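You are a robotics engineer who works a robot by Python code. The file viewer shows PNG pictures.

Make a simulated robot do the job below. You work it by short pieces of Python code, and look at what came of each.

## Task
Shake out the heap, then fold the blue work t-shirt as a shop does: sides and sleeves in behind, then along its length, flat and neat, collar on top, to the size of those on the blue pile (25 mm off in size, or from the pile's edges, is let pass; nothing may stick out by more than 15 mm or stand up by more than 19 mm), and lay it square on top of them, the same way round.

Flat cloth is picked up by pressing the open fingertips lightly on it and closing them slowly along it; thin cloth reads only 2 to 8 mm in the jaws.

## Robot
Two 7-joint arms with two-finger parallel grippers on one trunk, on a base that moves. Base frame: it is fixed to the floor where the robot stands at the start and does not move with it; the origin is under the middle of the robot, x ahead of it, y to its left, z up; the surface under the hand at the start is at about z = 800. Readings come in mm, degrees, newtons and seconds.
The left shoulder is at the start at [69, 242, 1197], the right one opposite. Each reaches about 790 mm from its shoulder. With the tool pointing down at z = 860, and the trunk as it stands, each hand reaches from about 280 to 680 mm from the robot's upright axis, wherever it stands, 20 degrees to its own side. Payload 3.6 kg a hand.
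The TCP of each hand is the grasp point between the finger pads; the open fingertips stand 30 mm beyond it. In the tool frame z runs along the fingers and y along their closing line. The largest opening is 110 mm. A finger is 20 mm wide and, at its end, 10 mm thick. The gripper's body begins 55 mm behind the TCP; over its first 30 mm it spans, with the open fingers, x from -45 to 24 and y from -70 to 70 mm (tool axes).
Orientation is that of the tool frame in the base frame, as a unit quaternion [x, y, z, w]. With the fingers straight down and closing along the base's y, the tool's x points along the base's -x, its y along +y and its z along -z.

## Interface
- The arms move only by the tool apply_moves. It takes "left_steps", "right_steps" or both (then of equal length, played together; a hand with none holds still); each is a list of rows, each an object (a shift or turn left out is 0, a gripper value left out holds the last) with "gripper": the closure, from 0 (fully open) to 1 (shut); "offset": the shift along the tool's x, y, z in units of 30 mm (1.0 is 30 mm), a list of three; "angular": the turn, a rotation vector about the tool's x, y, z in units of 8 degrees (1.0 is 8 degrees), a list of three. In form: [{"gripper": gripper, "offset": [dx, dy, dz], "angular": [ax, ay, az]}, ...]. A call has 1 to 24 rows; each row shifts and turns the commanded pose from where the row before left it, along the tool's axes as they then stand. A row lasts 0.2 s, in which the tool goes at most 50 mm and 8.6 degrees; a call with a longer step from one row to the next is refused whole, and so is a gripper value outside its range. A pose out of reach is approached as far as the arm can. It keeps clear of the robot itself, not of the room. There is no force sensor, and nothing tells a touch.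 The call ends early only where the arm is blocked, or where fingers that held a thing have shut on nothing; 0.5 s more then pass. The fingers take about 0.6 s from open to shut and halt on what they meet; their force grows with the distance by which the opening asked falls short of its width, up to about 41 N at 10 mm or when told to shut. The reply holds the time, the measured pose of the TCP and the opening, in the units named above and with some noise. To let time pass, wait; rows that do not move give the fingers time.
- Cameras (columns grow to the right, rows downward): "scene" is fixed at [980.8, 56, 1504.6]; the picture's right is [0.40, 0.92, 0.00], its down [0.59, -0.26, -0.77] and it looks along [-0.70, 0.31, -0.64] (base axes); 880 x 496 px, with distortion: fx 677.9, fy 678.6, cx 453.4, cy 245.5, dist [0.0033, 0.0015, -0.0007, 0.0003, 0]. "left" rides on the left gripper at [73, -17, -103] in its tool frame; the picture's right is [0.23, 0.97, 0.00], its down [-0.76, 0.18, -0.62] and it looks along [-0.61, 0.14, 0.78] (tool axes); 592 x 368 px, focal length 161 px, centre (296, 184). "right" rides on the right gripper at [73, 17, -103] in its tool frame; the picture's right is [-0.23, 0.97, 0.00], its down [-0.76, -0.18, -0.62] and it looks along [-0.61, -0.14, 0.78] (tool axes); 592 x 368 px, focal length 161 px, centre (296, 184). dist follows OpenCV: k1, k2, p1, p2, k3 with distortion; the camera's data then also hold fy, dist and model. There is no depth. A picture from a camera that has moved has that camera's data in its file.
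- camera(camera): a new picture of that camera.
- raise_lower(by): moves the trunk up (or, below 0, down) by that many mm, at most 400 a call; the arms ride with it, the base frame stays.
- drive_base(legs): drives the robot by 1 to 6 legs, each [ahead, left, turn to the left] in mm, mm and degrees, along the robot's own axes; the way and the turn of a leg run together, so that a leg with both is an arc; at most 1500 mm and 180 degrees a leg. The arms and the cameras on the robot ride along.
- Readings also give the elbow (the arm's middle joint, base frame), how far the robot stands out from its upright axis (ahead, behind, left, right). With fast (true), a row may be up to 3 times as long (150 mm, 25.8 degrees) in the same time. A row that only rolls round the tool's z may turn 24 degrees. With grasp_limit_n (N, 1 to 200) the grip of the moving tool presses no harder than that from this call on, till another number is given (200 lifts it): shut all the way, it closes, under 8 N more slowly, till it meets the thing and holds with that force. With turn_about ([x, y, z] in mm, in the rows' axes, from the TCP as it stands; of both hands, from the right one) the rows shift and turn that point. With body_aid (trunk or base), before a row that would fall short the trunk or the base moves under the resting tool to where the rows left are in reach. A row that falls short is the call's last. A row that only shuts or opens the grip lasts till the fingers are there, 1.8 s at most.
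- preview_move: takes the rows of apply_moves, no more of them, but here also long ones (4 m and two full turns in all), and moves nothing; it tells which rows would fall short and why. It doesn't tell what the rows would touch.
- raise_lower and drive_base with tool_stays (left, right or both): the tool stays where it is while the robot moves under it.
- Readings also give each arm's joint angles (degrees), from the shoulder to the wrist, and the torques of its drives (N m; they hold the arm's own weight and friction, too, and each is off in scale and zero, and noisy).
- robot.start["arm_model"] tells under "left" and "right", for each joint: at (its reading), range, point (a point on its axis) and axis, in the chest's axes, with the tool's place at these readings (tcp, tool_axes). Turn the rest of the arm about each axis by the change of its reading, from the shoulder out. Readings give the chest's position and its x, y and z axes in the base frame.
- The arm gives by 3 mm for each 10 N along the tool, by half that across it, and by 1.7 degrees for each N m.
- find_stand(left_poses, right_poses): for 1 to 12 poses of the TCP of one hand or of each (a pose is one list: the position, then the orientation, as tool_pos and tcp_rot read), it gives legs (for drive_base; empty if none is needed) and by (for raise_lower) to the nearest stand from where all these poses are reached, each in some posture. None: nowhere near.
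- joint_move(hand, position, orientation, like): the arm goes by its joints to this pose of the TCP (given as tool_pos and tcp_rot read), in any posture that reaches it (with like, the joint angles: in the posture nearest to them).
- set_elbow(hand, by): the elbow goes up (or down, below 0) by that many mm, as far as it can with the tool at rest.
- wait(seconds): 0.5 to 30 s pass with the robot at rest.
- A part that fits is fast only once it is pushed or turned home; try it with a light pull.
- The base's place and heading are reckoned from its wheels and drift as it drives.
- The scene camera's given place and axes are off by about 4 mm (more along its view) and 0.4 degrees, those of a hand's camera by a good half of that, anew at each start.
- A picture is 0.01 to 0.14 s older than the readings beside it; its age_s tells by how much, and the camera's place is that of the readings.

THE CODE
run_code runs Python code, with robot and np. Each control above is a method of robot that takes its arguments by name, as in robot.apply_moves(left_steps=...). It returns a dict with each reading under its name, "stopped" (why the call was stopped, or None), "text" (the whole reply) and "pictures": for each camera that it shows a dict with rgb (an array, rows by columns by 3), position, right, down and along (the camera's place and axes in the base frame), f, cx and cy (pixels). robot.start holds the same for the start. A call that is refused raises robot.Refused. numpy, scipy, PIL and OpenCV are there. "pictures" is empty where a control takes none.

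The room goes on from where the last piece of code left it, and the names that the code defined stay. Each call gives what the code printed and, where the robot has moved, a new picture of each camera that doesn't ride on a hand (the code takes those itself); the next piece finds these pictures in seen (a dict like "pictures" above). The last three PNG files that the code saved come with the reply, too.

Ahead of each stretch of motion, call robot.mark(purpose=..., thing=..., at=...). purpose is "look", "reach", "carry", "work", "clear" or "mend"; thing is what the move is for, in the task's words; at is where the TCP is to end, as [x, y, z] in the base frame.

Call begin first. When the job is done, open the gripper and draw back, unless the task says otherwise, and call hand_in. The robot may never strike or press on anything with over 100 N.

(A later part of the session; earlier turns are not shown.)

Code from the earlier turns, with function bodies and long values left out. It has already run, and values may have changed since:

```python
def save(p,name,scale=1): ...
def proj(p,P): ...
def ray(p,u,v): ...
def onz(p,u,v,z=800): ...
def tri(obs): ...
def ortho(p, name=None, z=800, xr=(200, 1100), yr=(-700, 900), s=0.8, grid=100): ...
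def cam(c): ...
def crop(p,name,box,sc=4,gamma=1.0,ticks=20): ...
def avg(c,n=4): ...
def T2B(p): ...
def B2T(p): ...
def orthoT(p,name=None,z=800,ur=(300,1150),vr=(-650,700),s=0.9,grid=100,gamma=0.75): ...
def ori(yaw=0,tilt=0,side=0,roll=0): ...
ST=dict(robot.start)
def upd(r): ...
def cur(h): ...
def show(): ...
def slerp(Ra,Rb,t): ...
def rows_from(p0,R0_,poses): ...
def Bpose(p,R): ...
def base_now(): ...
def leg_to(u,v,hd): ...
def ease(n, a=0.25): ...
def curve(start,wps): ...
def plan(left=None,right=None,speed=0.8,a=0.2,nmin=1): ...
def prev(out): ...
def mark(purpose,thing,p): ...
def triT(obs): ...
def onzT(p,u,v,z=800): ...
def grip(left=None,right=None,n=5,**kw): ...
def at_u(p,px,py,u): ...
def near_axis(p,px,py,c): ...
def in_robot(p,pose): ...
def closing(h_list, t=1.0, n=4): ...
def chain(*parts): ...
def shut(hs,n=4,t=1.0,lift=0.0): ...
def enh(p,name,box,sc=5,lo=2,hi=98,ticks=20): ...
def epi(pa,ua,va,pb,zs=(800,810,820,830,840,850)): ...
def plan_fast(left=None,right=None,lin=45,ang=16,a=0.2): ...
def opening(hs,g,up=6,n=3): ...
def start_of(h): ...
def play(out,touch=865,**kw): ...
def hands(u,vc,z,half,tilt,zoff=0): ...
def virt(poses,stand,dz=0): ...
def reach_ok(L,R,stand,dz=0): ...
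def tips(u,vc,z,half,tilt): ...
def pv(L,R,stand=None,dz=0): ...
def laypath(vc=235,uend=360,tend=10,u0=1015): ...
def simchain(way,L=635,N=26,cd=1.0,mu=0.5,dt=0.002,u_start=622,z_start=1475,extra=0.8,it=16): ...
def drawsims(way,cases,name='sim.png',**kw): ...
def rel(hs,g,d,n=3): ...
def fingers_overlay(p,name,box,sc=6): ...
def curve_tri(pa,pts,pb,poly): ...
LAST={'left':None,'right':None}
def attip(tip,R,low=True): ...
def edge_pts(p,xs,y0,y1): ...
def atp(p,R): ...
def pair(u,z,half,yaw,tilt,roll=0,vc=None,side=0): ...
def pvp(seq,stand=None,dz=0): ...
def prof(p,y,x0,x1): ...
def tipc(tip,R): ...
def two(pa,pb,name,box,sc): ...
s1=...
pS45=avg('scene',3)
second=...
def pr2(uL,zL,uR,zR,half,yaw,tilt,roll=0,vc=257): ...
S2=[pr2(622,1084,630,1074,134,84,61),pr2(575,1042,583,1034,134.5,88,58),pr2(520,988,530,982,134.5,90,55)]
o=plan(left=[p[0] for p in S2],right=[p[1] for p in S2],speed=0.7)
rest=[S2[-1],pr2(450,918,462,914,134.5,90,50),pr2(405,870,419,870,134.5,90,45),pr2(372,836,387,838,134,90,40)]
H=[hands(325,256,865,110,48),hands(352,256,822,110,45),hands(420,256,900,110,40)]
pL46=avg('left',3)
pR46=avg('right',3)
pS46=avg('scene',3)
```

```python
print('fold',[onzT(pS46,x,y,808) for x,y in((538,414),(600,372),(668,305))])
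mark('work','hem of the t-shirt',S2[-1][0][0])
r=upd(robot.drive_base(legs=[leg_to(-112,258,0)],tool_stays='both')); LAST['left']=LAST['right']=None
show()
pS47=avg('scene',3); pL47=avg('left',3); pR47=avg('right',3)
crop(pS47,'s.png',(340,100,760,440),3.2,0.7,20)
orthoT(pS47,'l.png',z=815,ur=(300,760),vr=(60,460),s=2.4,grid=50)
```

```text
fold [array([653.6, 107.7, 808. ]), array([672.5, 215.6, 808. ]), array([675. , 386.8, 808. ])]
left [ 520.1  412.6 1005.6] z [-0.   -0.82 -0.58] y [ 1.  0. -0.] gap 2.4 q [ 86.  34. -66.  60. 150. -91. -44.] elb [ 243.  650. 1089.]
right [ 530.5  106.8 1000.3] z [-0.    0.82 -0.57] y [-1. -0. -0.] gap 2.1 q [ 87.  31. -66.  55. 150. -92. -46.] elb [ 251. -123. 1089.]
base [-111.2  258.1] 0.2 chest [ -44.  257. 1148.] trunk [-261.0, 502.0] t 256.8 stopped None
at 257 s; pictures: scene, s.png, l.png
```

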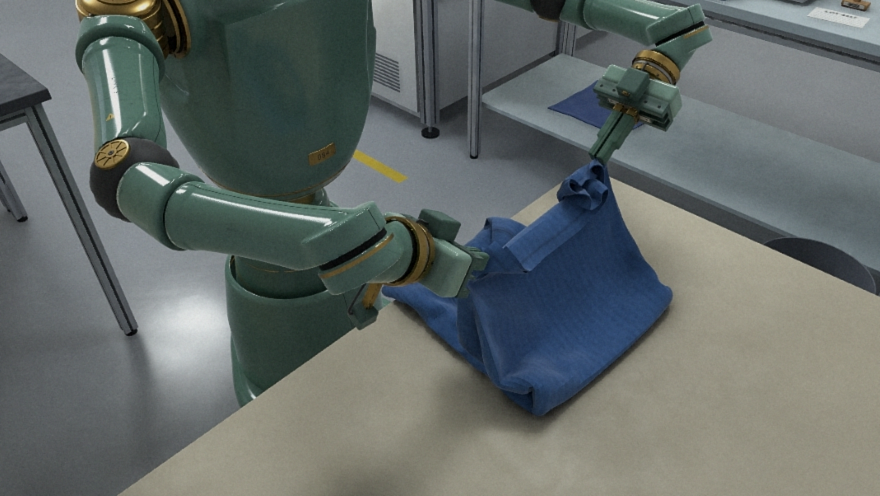

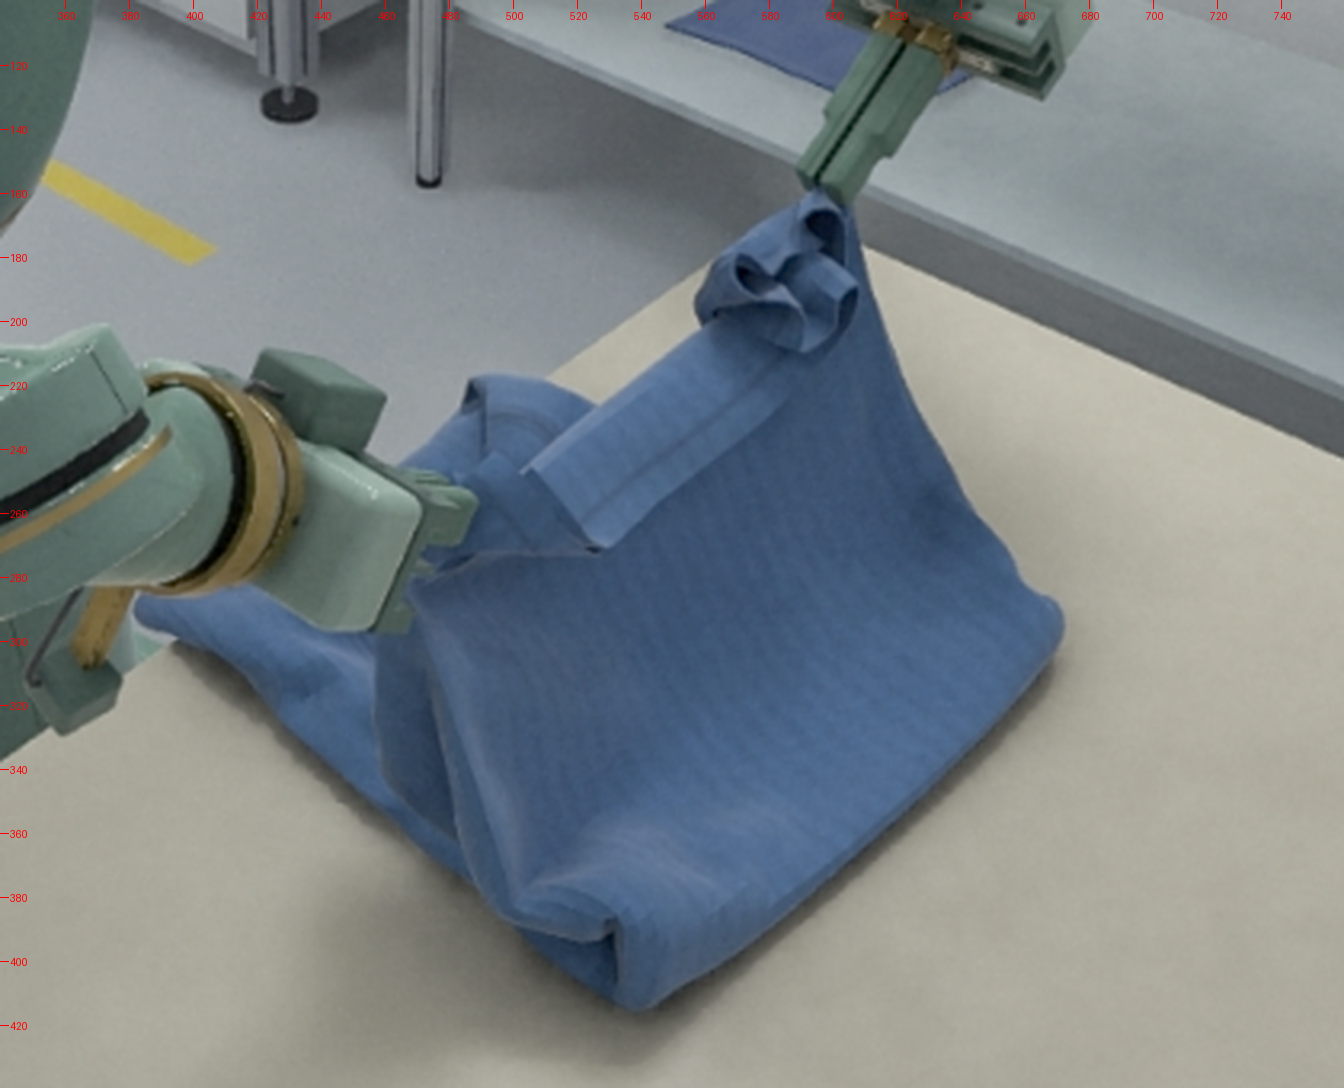

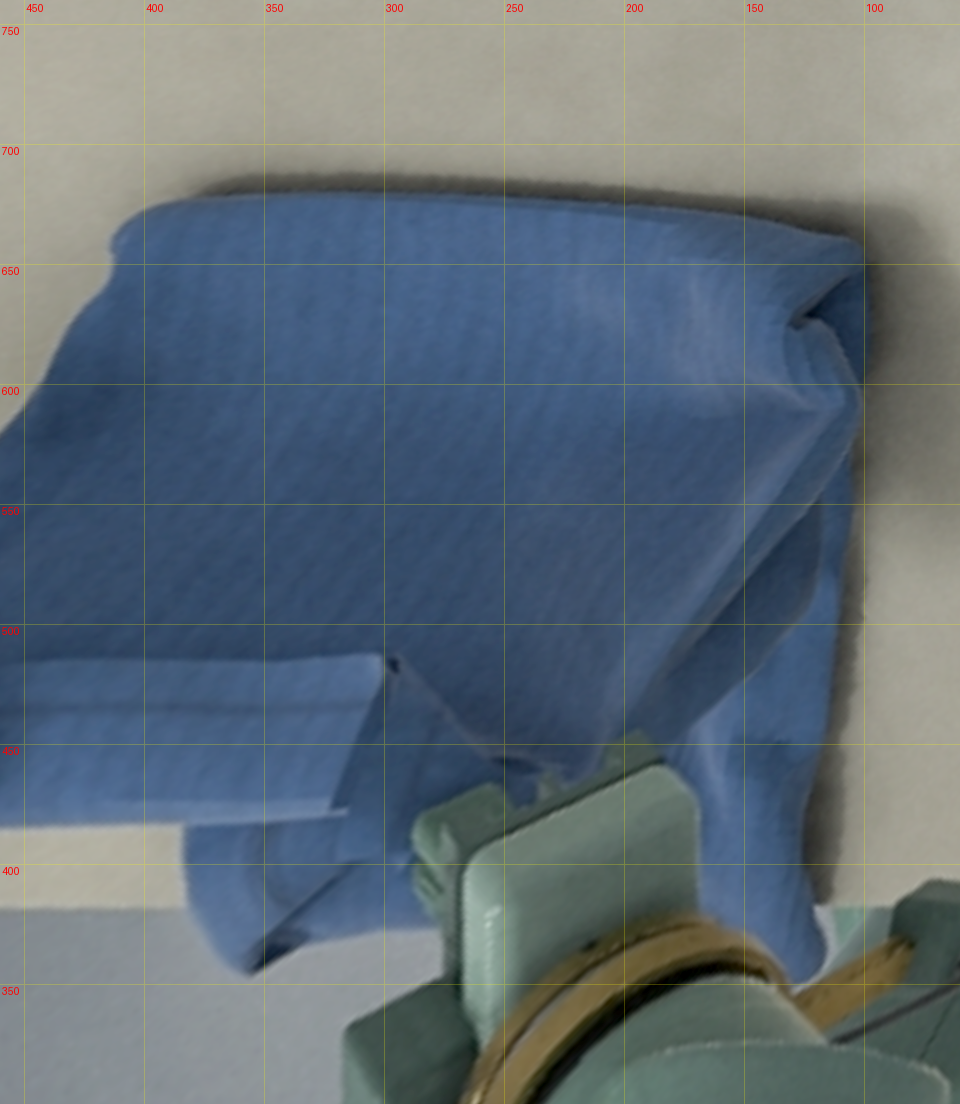

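```python
def at_v(p,px,py,v):
    d=B2T(ray(p,px,py));o=B2T(p['position']);return (o+d*(v-o[1])/d[1])
Lr=np.array([at_v(pS47,x,y,393) for x,y in((597,160),(606,166),(612,190),(625,225),(642,258),(656,275),(661,284),(670,290),(672,300),(668,306))])
print(Lr.round(), np.linalg.norm(np.diff(Lr,axis=0),axis=1).cumsum().round())
Rr=np.array([at_v(pS47,x,y,v) for x,y,v in((466,281,122),(474,300,120),(481,340,116),(490,375,112),(502,388,108),(525,392,108),(532,386,112),(533,410,108))])
print(Rr.round(), np.linalg.norm(np.diff(Rr,axis=0),axis=1).cumsum().round())
print(proj(pS47,T2B(cur('right')[0]+cur('right')[1]@[4,0,28])),proj(pS47,T2B(cur('left')[0]+cur('left')[1]@[4,0,28])))
Mr=np.array([at_v(pS47,x,y,257) for x,y in((532,230),(600,330),(625,350))]); print(Mr.round())
crop(pL47,'l.png',(160,0,520,200),3.8,0.6,20); crop(pR47,'r.png',(80,0,440,200),3.8,0.6,20)
```

```text
[[520. 393. 984.]
 [536. 393. 981.]
 [551. 393. 948.]
 [581. 393. 901.]
 [618. 393. 860.]
 [644. 393. 843.]
 [655. 393. 832.]
 [670. 393. 830.]
 [676. 393. 815.]
 [673. 393. 800.]] [ 16.  53. 108. 163. 194. 210. 225. 242. 256.]
[[519. 122. 936.]
 [534. 120. 915.]
 [551. 116. 859.]
 [572. 112. 810.]
 [596. 108. 808.]
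 [631. 108. 831.]
 [638. 112. 845.]
 [646. 108. 808.]] [ 26.  85. 138. 162. 205. 220. 257.]
[477.0065894  255.58092961] [596.70046269 159.14505532]
[[516. 257. 936.]
 [641. 257. 832.]
 [681. 257. 824.]]
at 257 s; pictures: l.png, r.png
```

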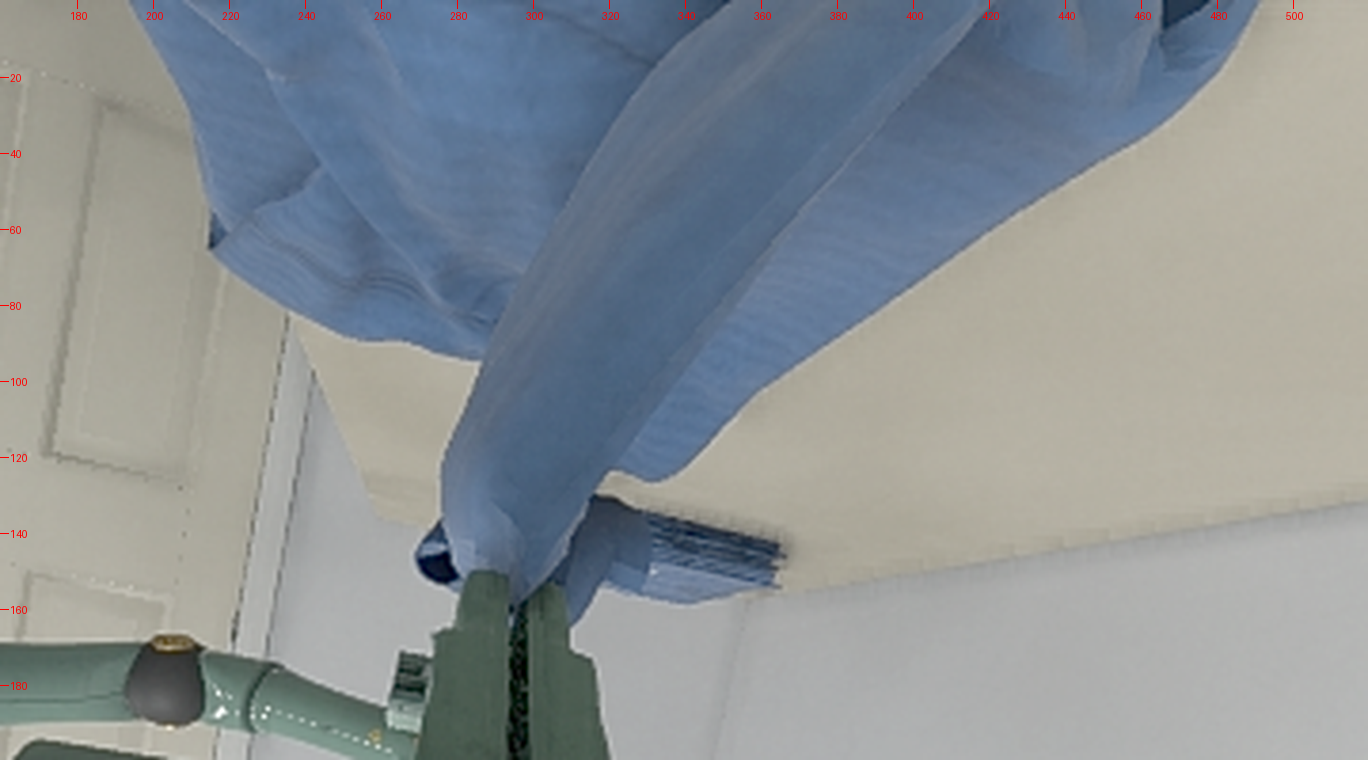

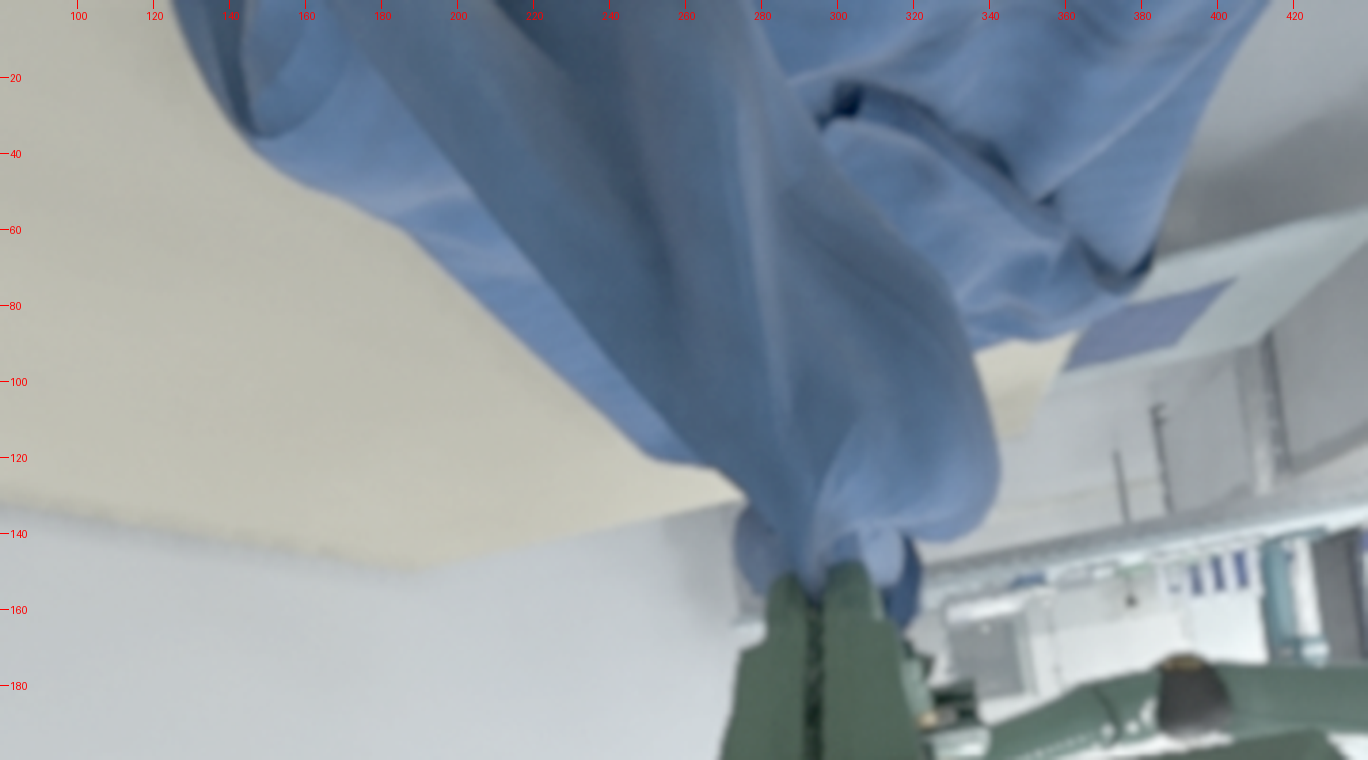

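```python
for v in (385,393,401):
    print(v,[at_v(pL47,x,y,v)[[0,2]].round().tolist() for x,y in((297,157),(320,122),(360,65),(418,0))])
print('L tri',curve_tri(pL47,[(320,122),(340,93),(360,65),(390,32),(418,0)],pS47,[(606,166),(612,190),(625,225),(642,258),(656,275),(661,284),(670,290)]))
for v in (108,116,124):
    print(v,[at_v(pR47,x,y,v)[[0,2]].round().tolist() for x,y in((292,155),(265,121),(222,72),(168,0))])
import types
def ctri(pa,pts,pb,poly,z0=795,z1=1010):
    poly=np.array(poly,float); D=np.vstack([np.linspace(poly[i],poly[i+1],30) for i in range(len(poly)-1)]); out=[]
    for (x,y) in pts:
        zs=np.arange(z0,z1,0.5); P=np.array([onz(pa,x,y,z) for z in zs]); uv=proj(pb,P)
        d=np.nan_to_num(np.linalg.norm(uv[:,None]-D[None],axis=2).min(1),nan=1e9); k=d.argmin(); out.append((B2T(P[k]).round(0).tolist(),round(float(d[k]),1)))
    return out
print('L',ctri(pL47,[(320,122),(340,93),(360,65),(390,32),(418,0)],pS47,[(606,166),(612,190),(625,225),(642,258),(656,275),(661,284),(670,290)],z1=1000))
print('R',ctri(pR47,[(265,121),(245,99),(222,72),(195,37),(168,0)],pS47,[(466,281),(474,295),(482,320),(492,350),(502,378)],z1=995))
```

```text
385 [[521.0, 987.0], [536.0, 950.0], [564.0, 889.0], [609.0, 813.0]]
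393 [[520.0, 988.0], [534.0, 953.0], [561.0, 895.0], [603.0, 823.0]]
401 [[519.0, 989.0], [533.0, 956.0], [557.0, 901.0], [598.0, 833.0]]
L tri [([567.0, 243.0, 900.0], 84.6), ([561.0, 350.0, 900.0], 30.4), ([558.0, 399.0, 900.0], 8.2), ([569.0, 417.0, 883.0], 0.2), ([583.0, 422.0, 860.0], 0.1)]
108 [[532.0, 983.0], [548.0, 952.0], [576.0, 906.0], [609.0, 839.0]]
116 [[533.0, 982.0], [550.0, 949.0], [579.0, 900.0], [615.0, 829.0]]
124 [[534.0, 981.0], [552.0, 946.0], [583.0, 895.0], [621.0, 819.0]]
L [([531.0, 411.0, 960.0], 0.1), ([542.0, 411.0, 934.0], 0.1), ([551.0, 416.0, 912.0], 0.3), ([569.0, 417.0, 883.0], 0.2), ([583.0, 422.0, 860.0], 0.1)]
R [([546.0, 100.0, 955.0], 0.3), ([558.0, 99.0, 936.0], 0.3), ([570.0, 97.0, 914.0], 0.1), ([585.0, 95.0, 886.0], 0.2), ([600.0, 95.0, 856.0], 0.2)]
at 257 s; pictures: none, as the robot has not moved
```

```python
S3=pr2(530,1056,538,1042,134,88,57,vc=257)
o=plan(left=[S3[0]],right=[S3[1]],speed=0.5)
mark('work','hem of the t-shirt',S3[0][0])
play(o); show()
pS48=avg('scene',3); pL48=avg('left',3); pR48=avg('right',3)
crop(pS48,'s.png',(340,60,760,440),3,0.7,20)
orthoT(pS48,'l.png',z=815,ur=(300,760),vr=(60,460),s=2.4,grid=50)
```

```text
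left [ 529.5  410.2 1073.4] z [ 0.03 -0.84 -0.54] y [ 1.    0.04 -0.  ] gap 2.4 q [ 90.  31. -58.  58. 149. -98. -34.] elb [ 251.  641. 1106.]
right [ 537.3  104.3 1058.9] z [ 0.03  0.84 -0.54] y [-1.    0.03 -0.  ] gap 2.1 q [ 89.  30. -58.  55. 149. -98. -37.] elb [ 255. -120. 1102.]
base [-111.2  258.1] 0.2 chest [ -43.  257. 1148.] trunk [-261.0, 502.0] t 258.2 stopped None
at 261 s; pictures: scene, s.png, l.png
```

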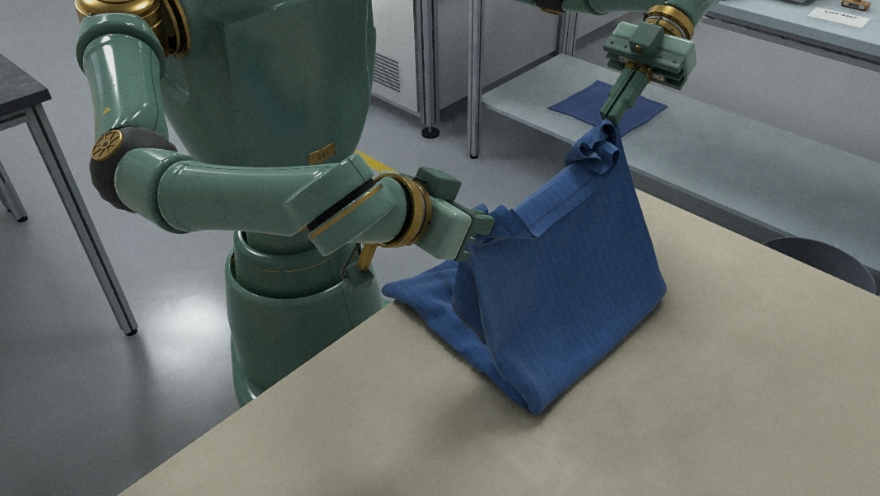

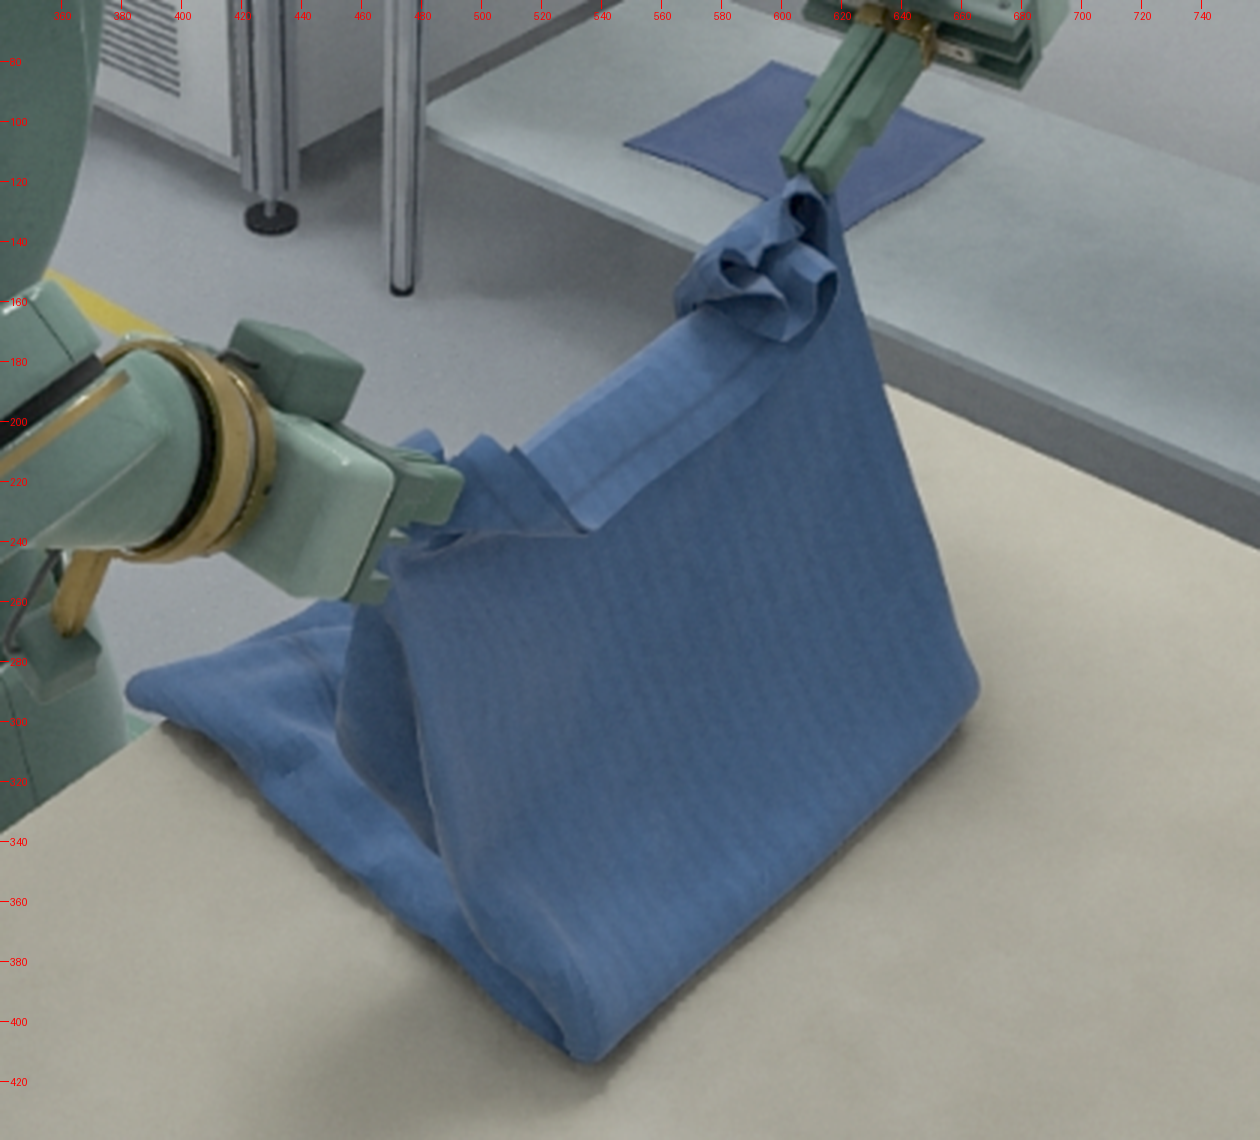

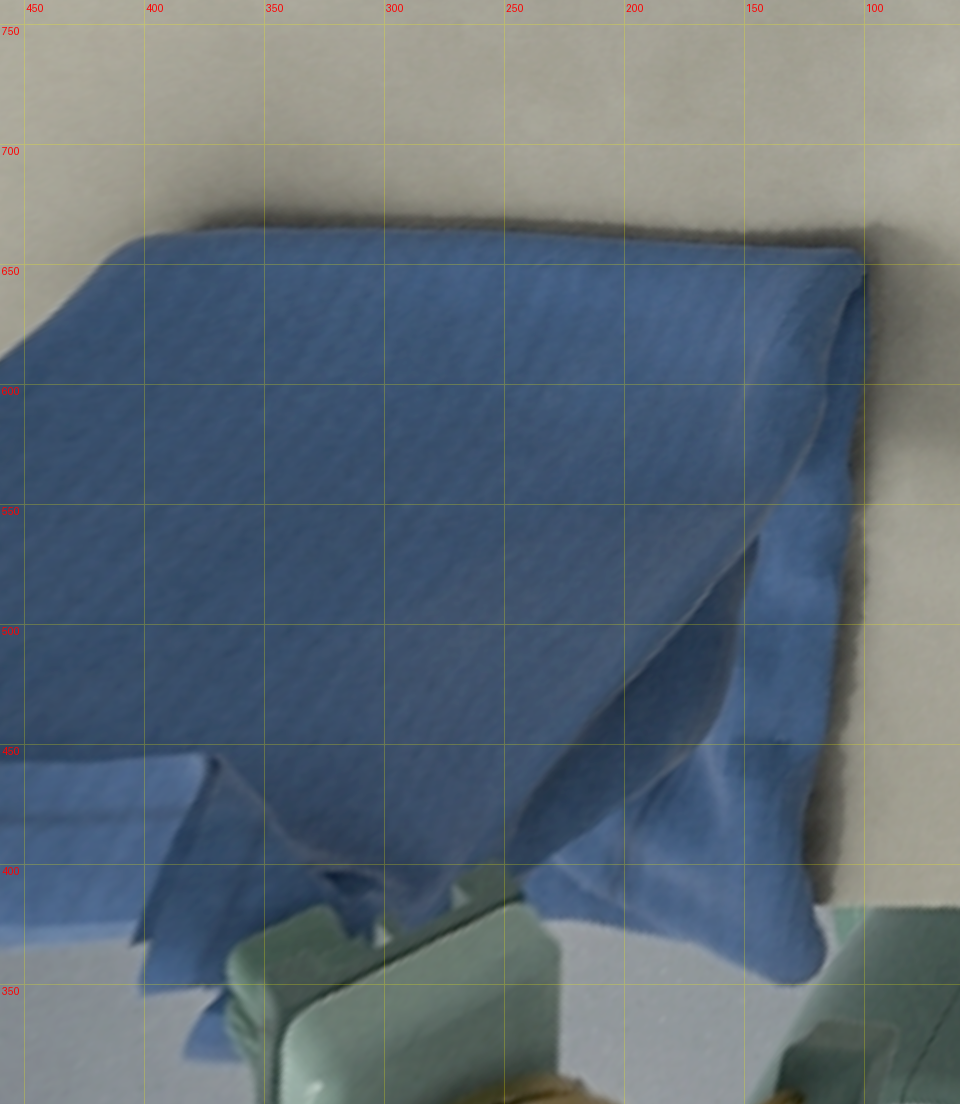

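```python
S4=[pr2(502,1010,508,998,134,90,55,vc=256),pr2(462,945,468,938,134,90,50,vc=256),pr2(425,890,430,887,134,90,45,vc=255),pr2(394,848,398,850,134,90,40,vc=255)]
o=plan(left=[p[0] for p in S4],right=[p[1] for p in S4],speed=0.65)
print(len(o['left']),prev(o))
mark('work','hem of the t-shirt',S4[-1][0][0])
play(o); show()
pS49=avg('scene',3); pL49=avg('left',3); pR49=avg('right',3)
crop(pS49,'s.png',(320,140,720,440),3.4,0.7,20)
crop(pL49,'l.png',(0,0,592,300),2.4,0.7,40); crop(pR49,'r.png',(0,0,592,300),2.4,0.7,40)
```

```text
8 every row is in reach
left [394.4 402.7 868.5] z [ 0.01 -0.64 -0.77] y [1.   0.   0.01] gap 2.4 q [ 66.  47. -65.  98. 118. -75. -31.] elb [ 171.  710. 1022.]
right [397.  107.8 871.8] z [ 0.    0.64 -0.76] y [-1.  0.  0.] gap 2.1 q [ 65.  48. -64.  97. 119. -76. -31.] elb [ 172. -196. 1022.]
base [-111.2  258.1] 0.2 chest [ -44.  257. 1149.] trunk [-261.0, 502.0] t 265.4 stopped None
at 266 s; pictures: scene, s.png, l.png, r.png
```

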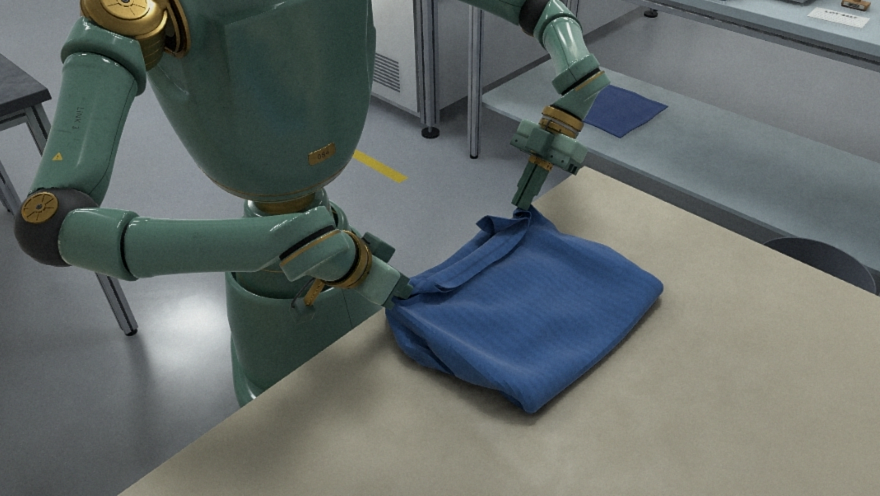

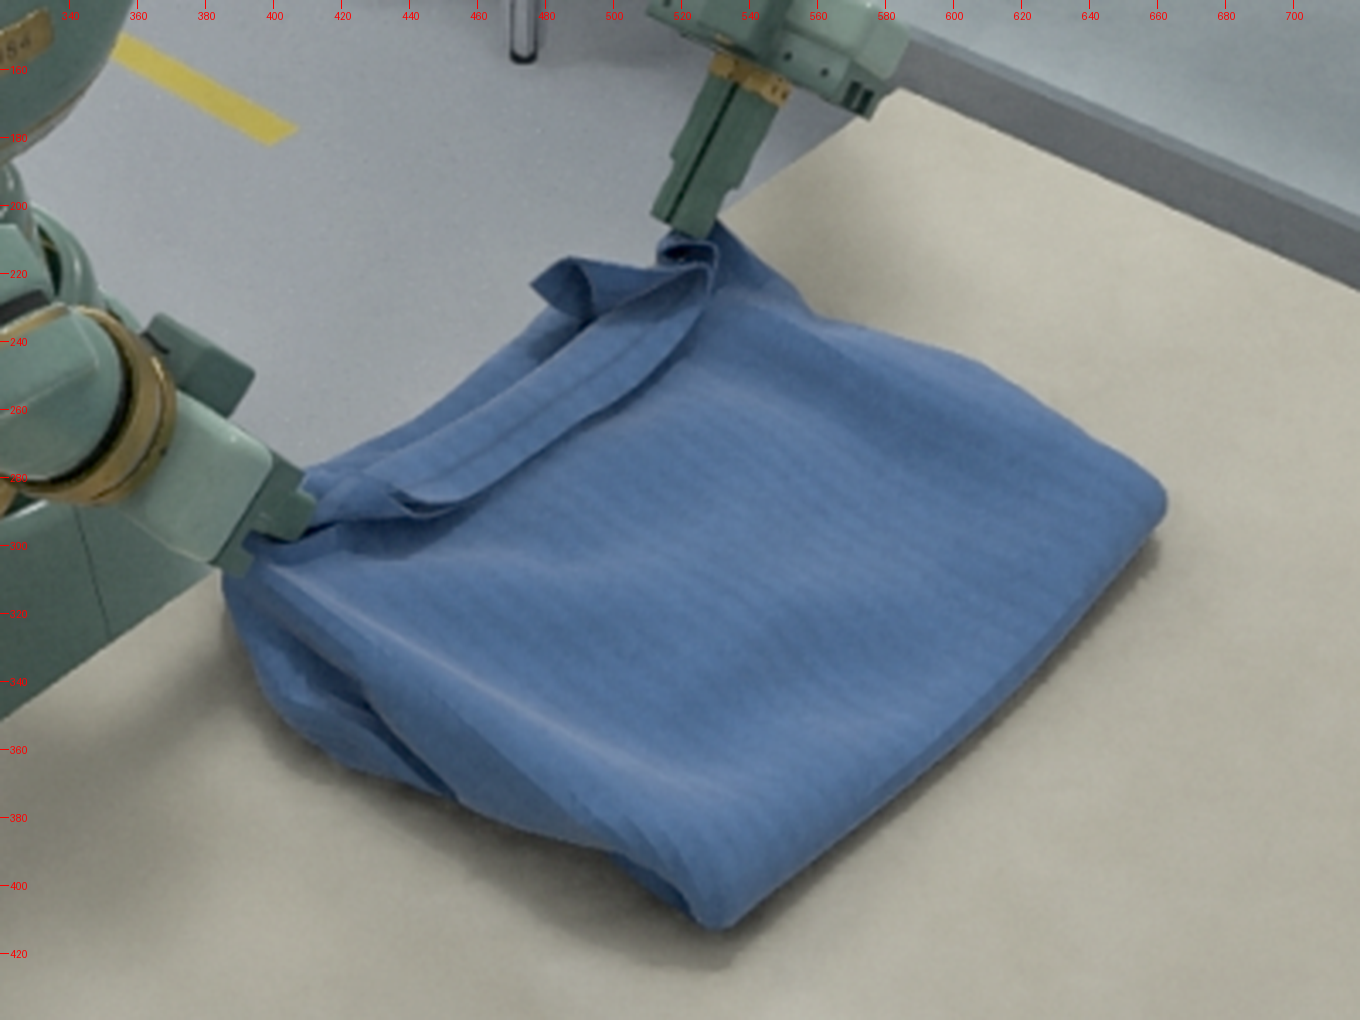

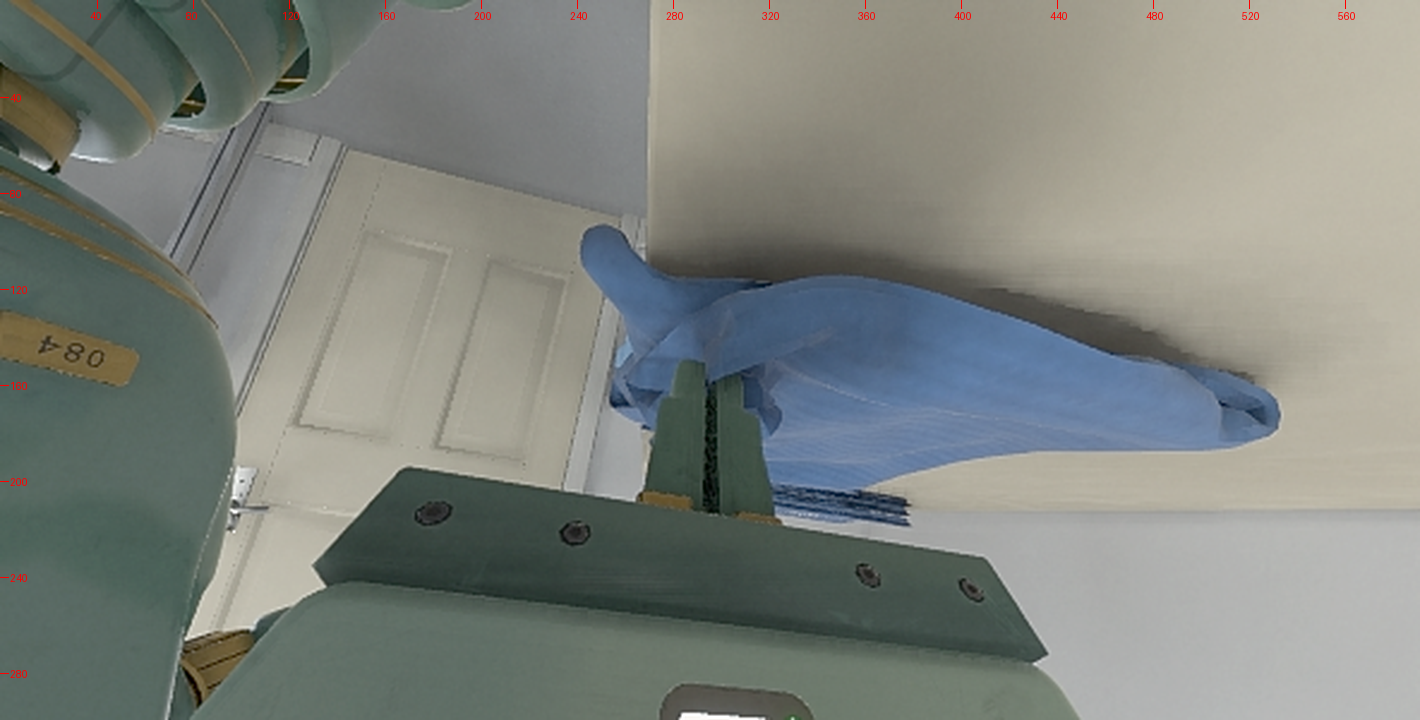

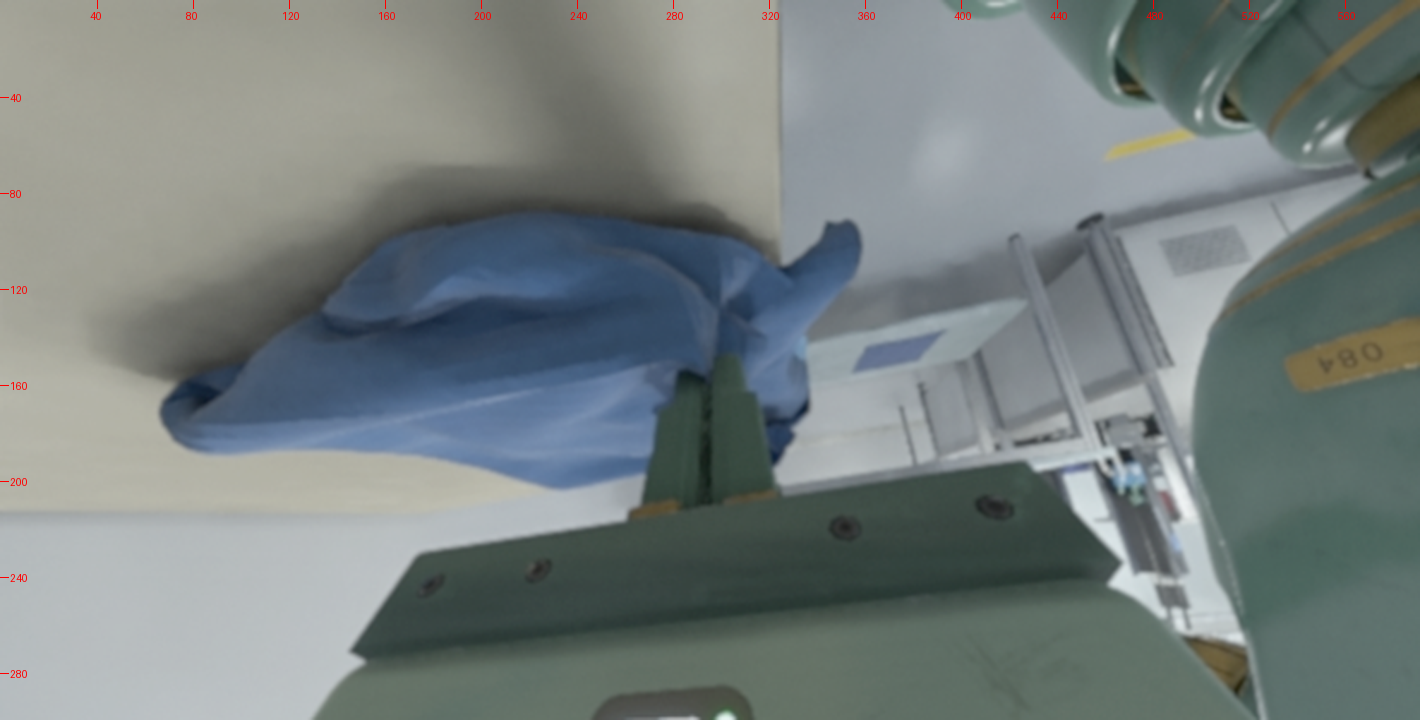

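```python
orthoT(pS49,'s.png',z=815,ur=(300,720),vr=(20,480),s=2.6,grid=50,gamma=0.65)
crop(pL49,'l.png',(220,70,550,230),4.2,0.6,20); crop(pR49,'r.png',(50,70,380,230),4.2,0.6,20)
for z in (806,815,825):
    print(z,'L',[onzT(pL49,x,y,z)[:2].tolist() for x,y in((280,116),(320,117),(350,115),(400,125),(460,146),(520,158))])
    print(z,'R',[onzT(pR49,x,y,z)[:2].tolist() for x,y in((310,101),(270,93),(225,89),(165,100),(135,127),(100,152),(75,160))])
print('table edge',onzT(pL49,270,50,801),onzT(pR49,324,50,803),'shoulder tips',at_v(pL49,248,96,385).round(),at_v(pR49,350,93,122).round())
```

```text
806 L [[372.8, 381.0], [409.8, 393.9], [433.4, 406.3], [480.6, 409.6], [557.1, 401.7], [627.3, 406.1]]
806 R [[376.5, 111.3], [406.3, 90.9], [435.4, 76.4], [480.3, 71.2], [529.1, 87.3], [599.5, 106.1], [637.6, 108.3]]
815 L [[373.3, 394.5], [406.7, 406.3], [428.1, 417.5], [470.8, 420.5], [540.1, 413.3], [603.6, 417.3]]
815 R [[376.9, 99.8], [404.0, 81.2], [430.5, 68.0], [471.2, 63.3], [515.5, 77.9], [579.5, 95.1], [614.1, 97.0]]
825 L [[373.7, 409.6], [403.3, 420.0], [422.2, 430.0], [460.0, 432.6], [521.2, 426.3], [577.4, 429.8]]
825 R [[377.3, 87.0], [401.4, 70.5], [424.9, 58.8], [461.1, 54.6], [500.5, 67.6], [557.3, 82.8], [588.0, 84.5]]
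table edge [361.1 439.2 801. ] [363.2  72.3 803. ] shoulder tips [340. 385. 796.] [339. 122. 800.]
at 266 s; pictures: s.png, l.png, r.png
```

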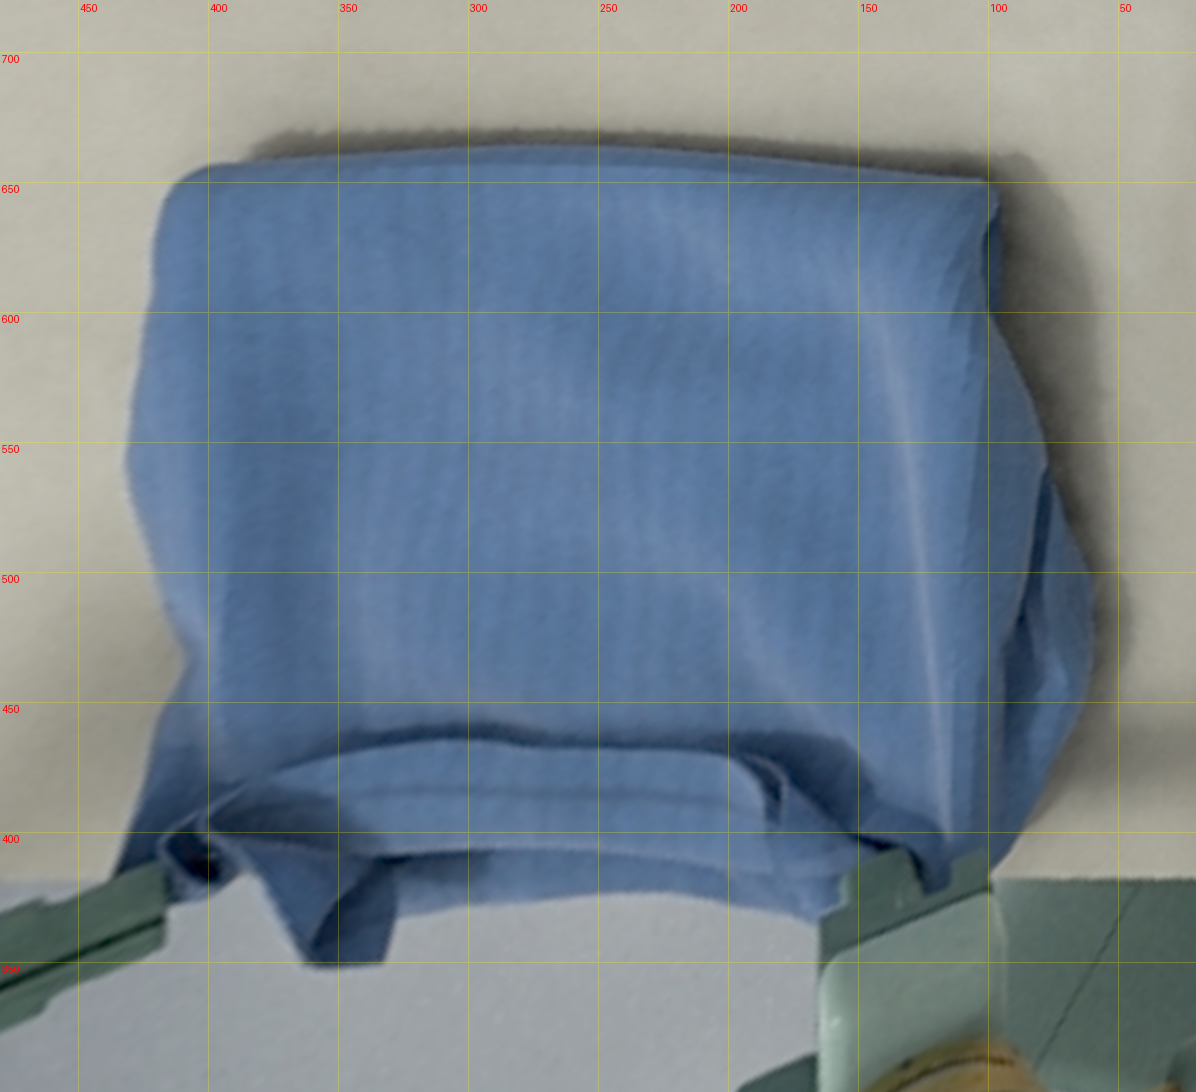

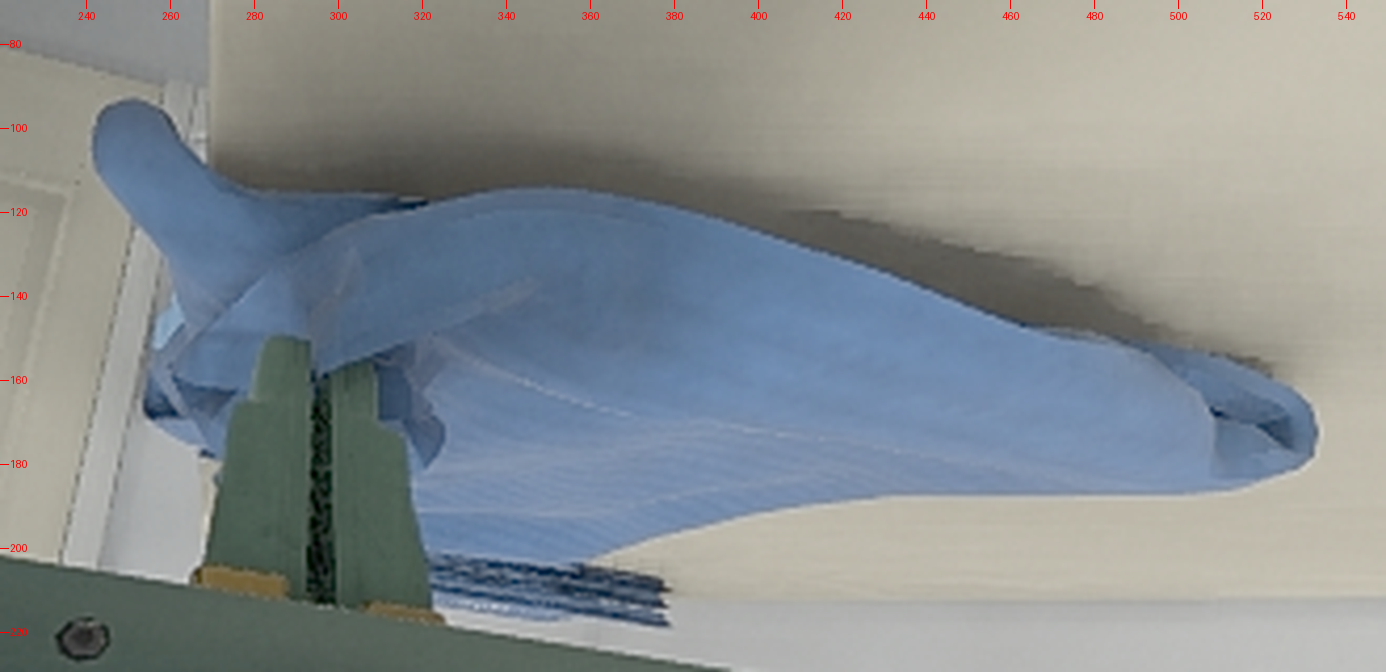

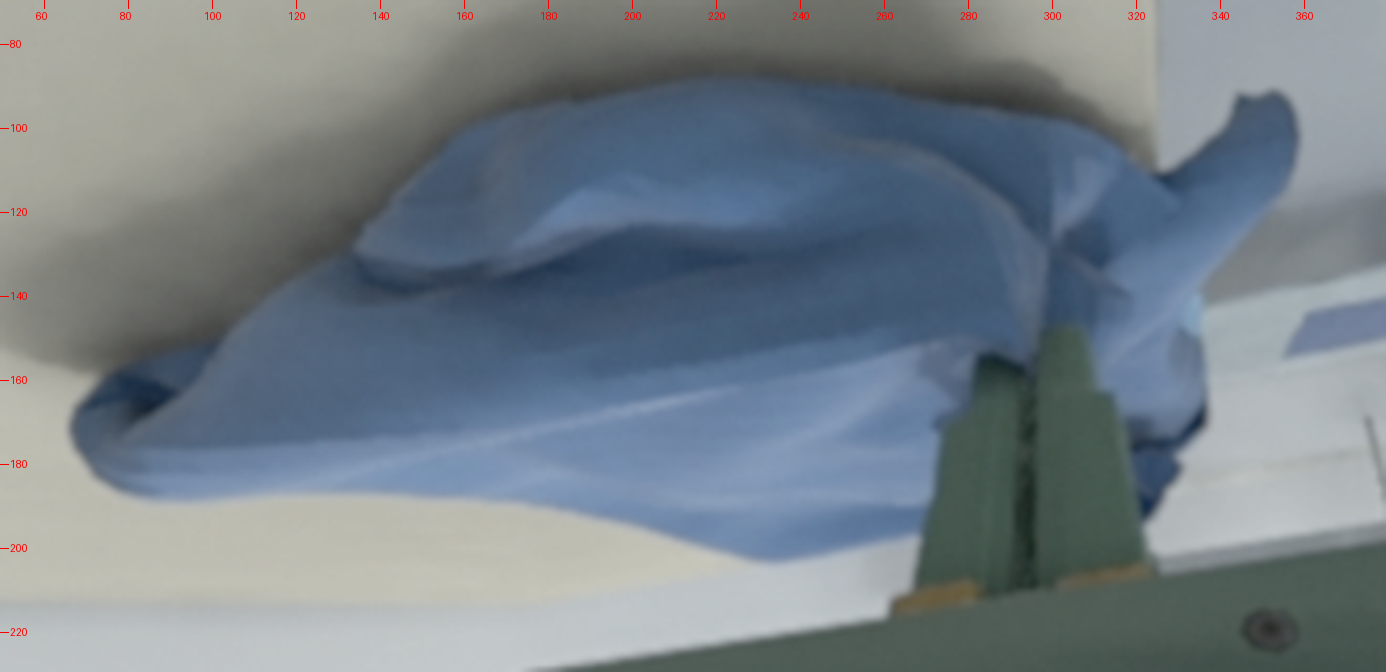

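```python
S5=[pr2(440,910,444,906,134,85,47,vc=256),pr2(500,980,504,972,134,78,55,vc=256),pr2(565,1036,567,1026,134,68,62,vc=256),pr2(628,1078,628,1068,134,58,68,vc=256)]
o=plan(left=[p[0] for p in S5],right=[p[1] for p in S5],speed=0.75)
print(len(o['left']),prev(o))
```

```text
9 every row is in reach
at 266 s; pictures: scene
```

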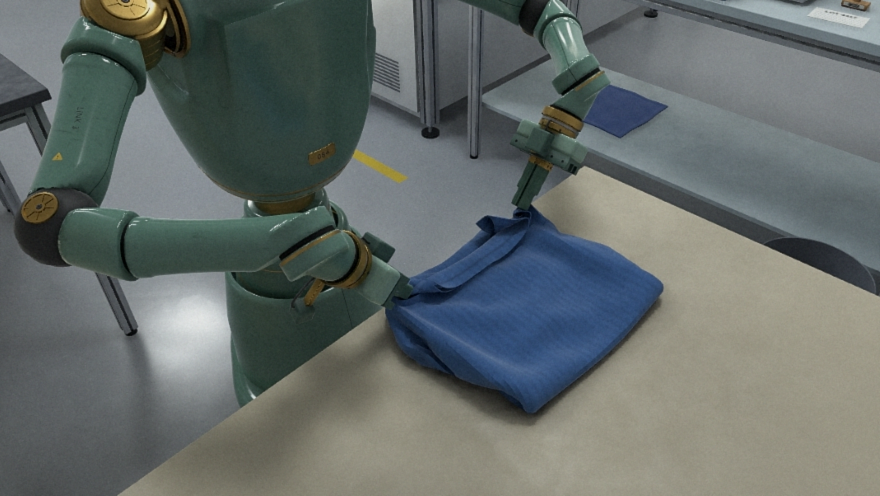

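```python
mark('mend','hem of the t-shirt',S5[-1][0][0])
play(o); show()
pS50=avg('scene',3); pL50=avg('left',3); pR50=avg('right',3)
crop(pS50,'s.png',(340,60,760,440),3,0.7,20)
crop(pL50,'l.png',(100,0,500,200),3.4,0.65,20); crop(pR50,'r.png',(100,0,500,200),3.4,0.65,20)
```

```text
left [ 616.9  407.  1091.4] z [ 0.49 -0.79 -0.37] y [ 0.85  0.52 -0.  ] gap 2.4 q [ 86.  29. -52.  58. 124. -64. -29.] elb [ 254.  630. 1089.]
right [ 617.8  104.7 1081. ] z [ 0.49  0.78 -0.38] y [-0.85  0.53 -0.  ] gap 2.1 q [ 84.  30. -51.  59. 122. -63. -29.] elb [ 253. -118. 1082.]
base [-111.2  258.1] 0.2 chest [ -44.  257. 1148.] trunk [-261.0, 502.0] t 268.5 stopped None
at 270 s; pictures: scene, s.png, l.png, r.png
```

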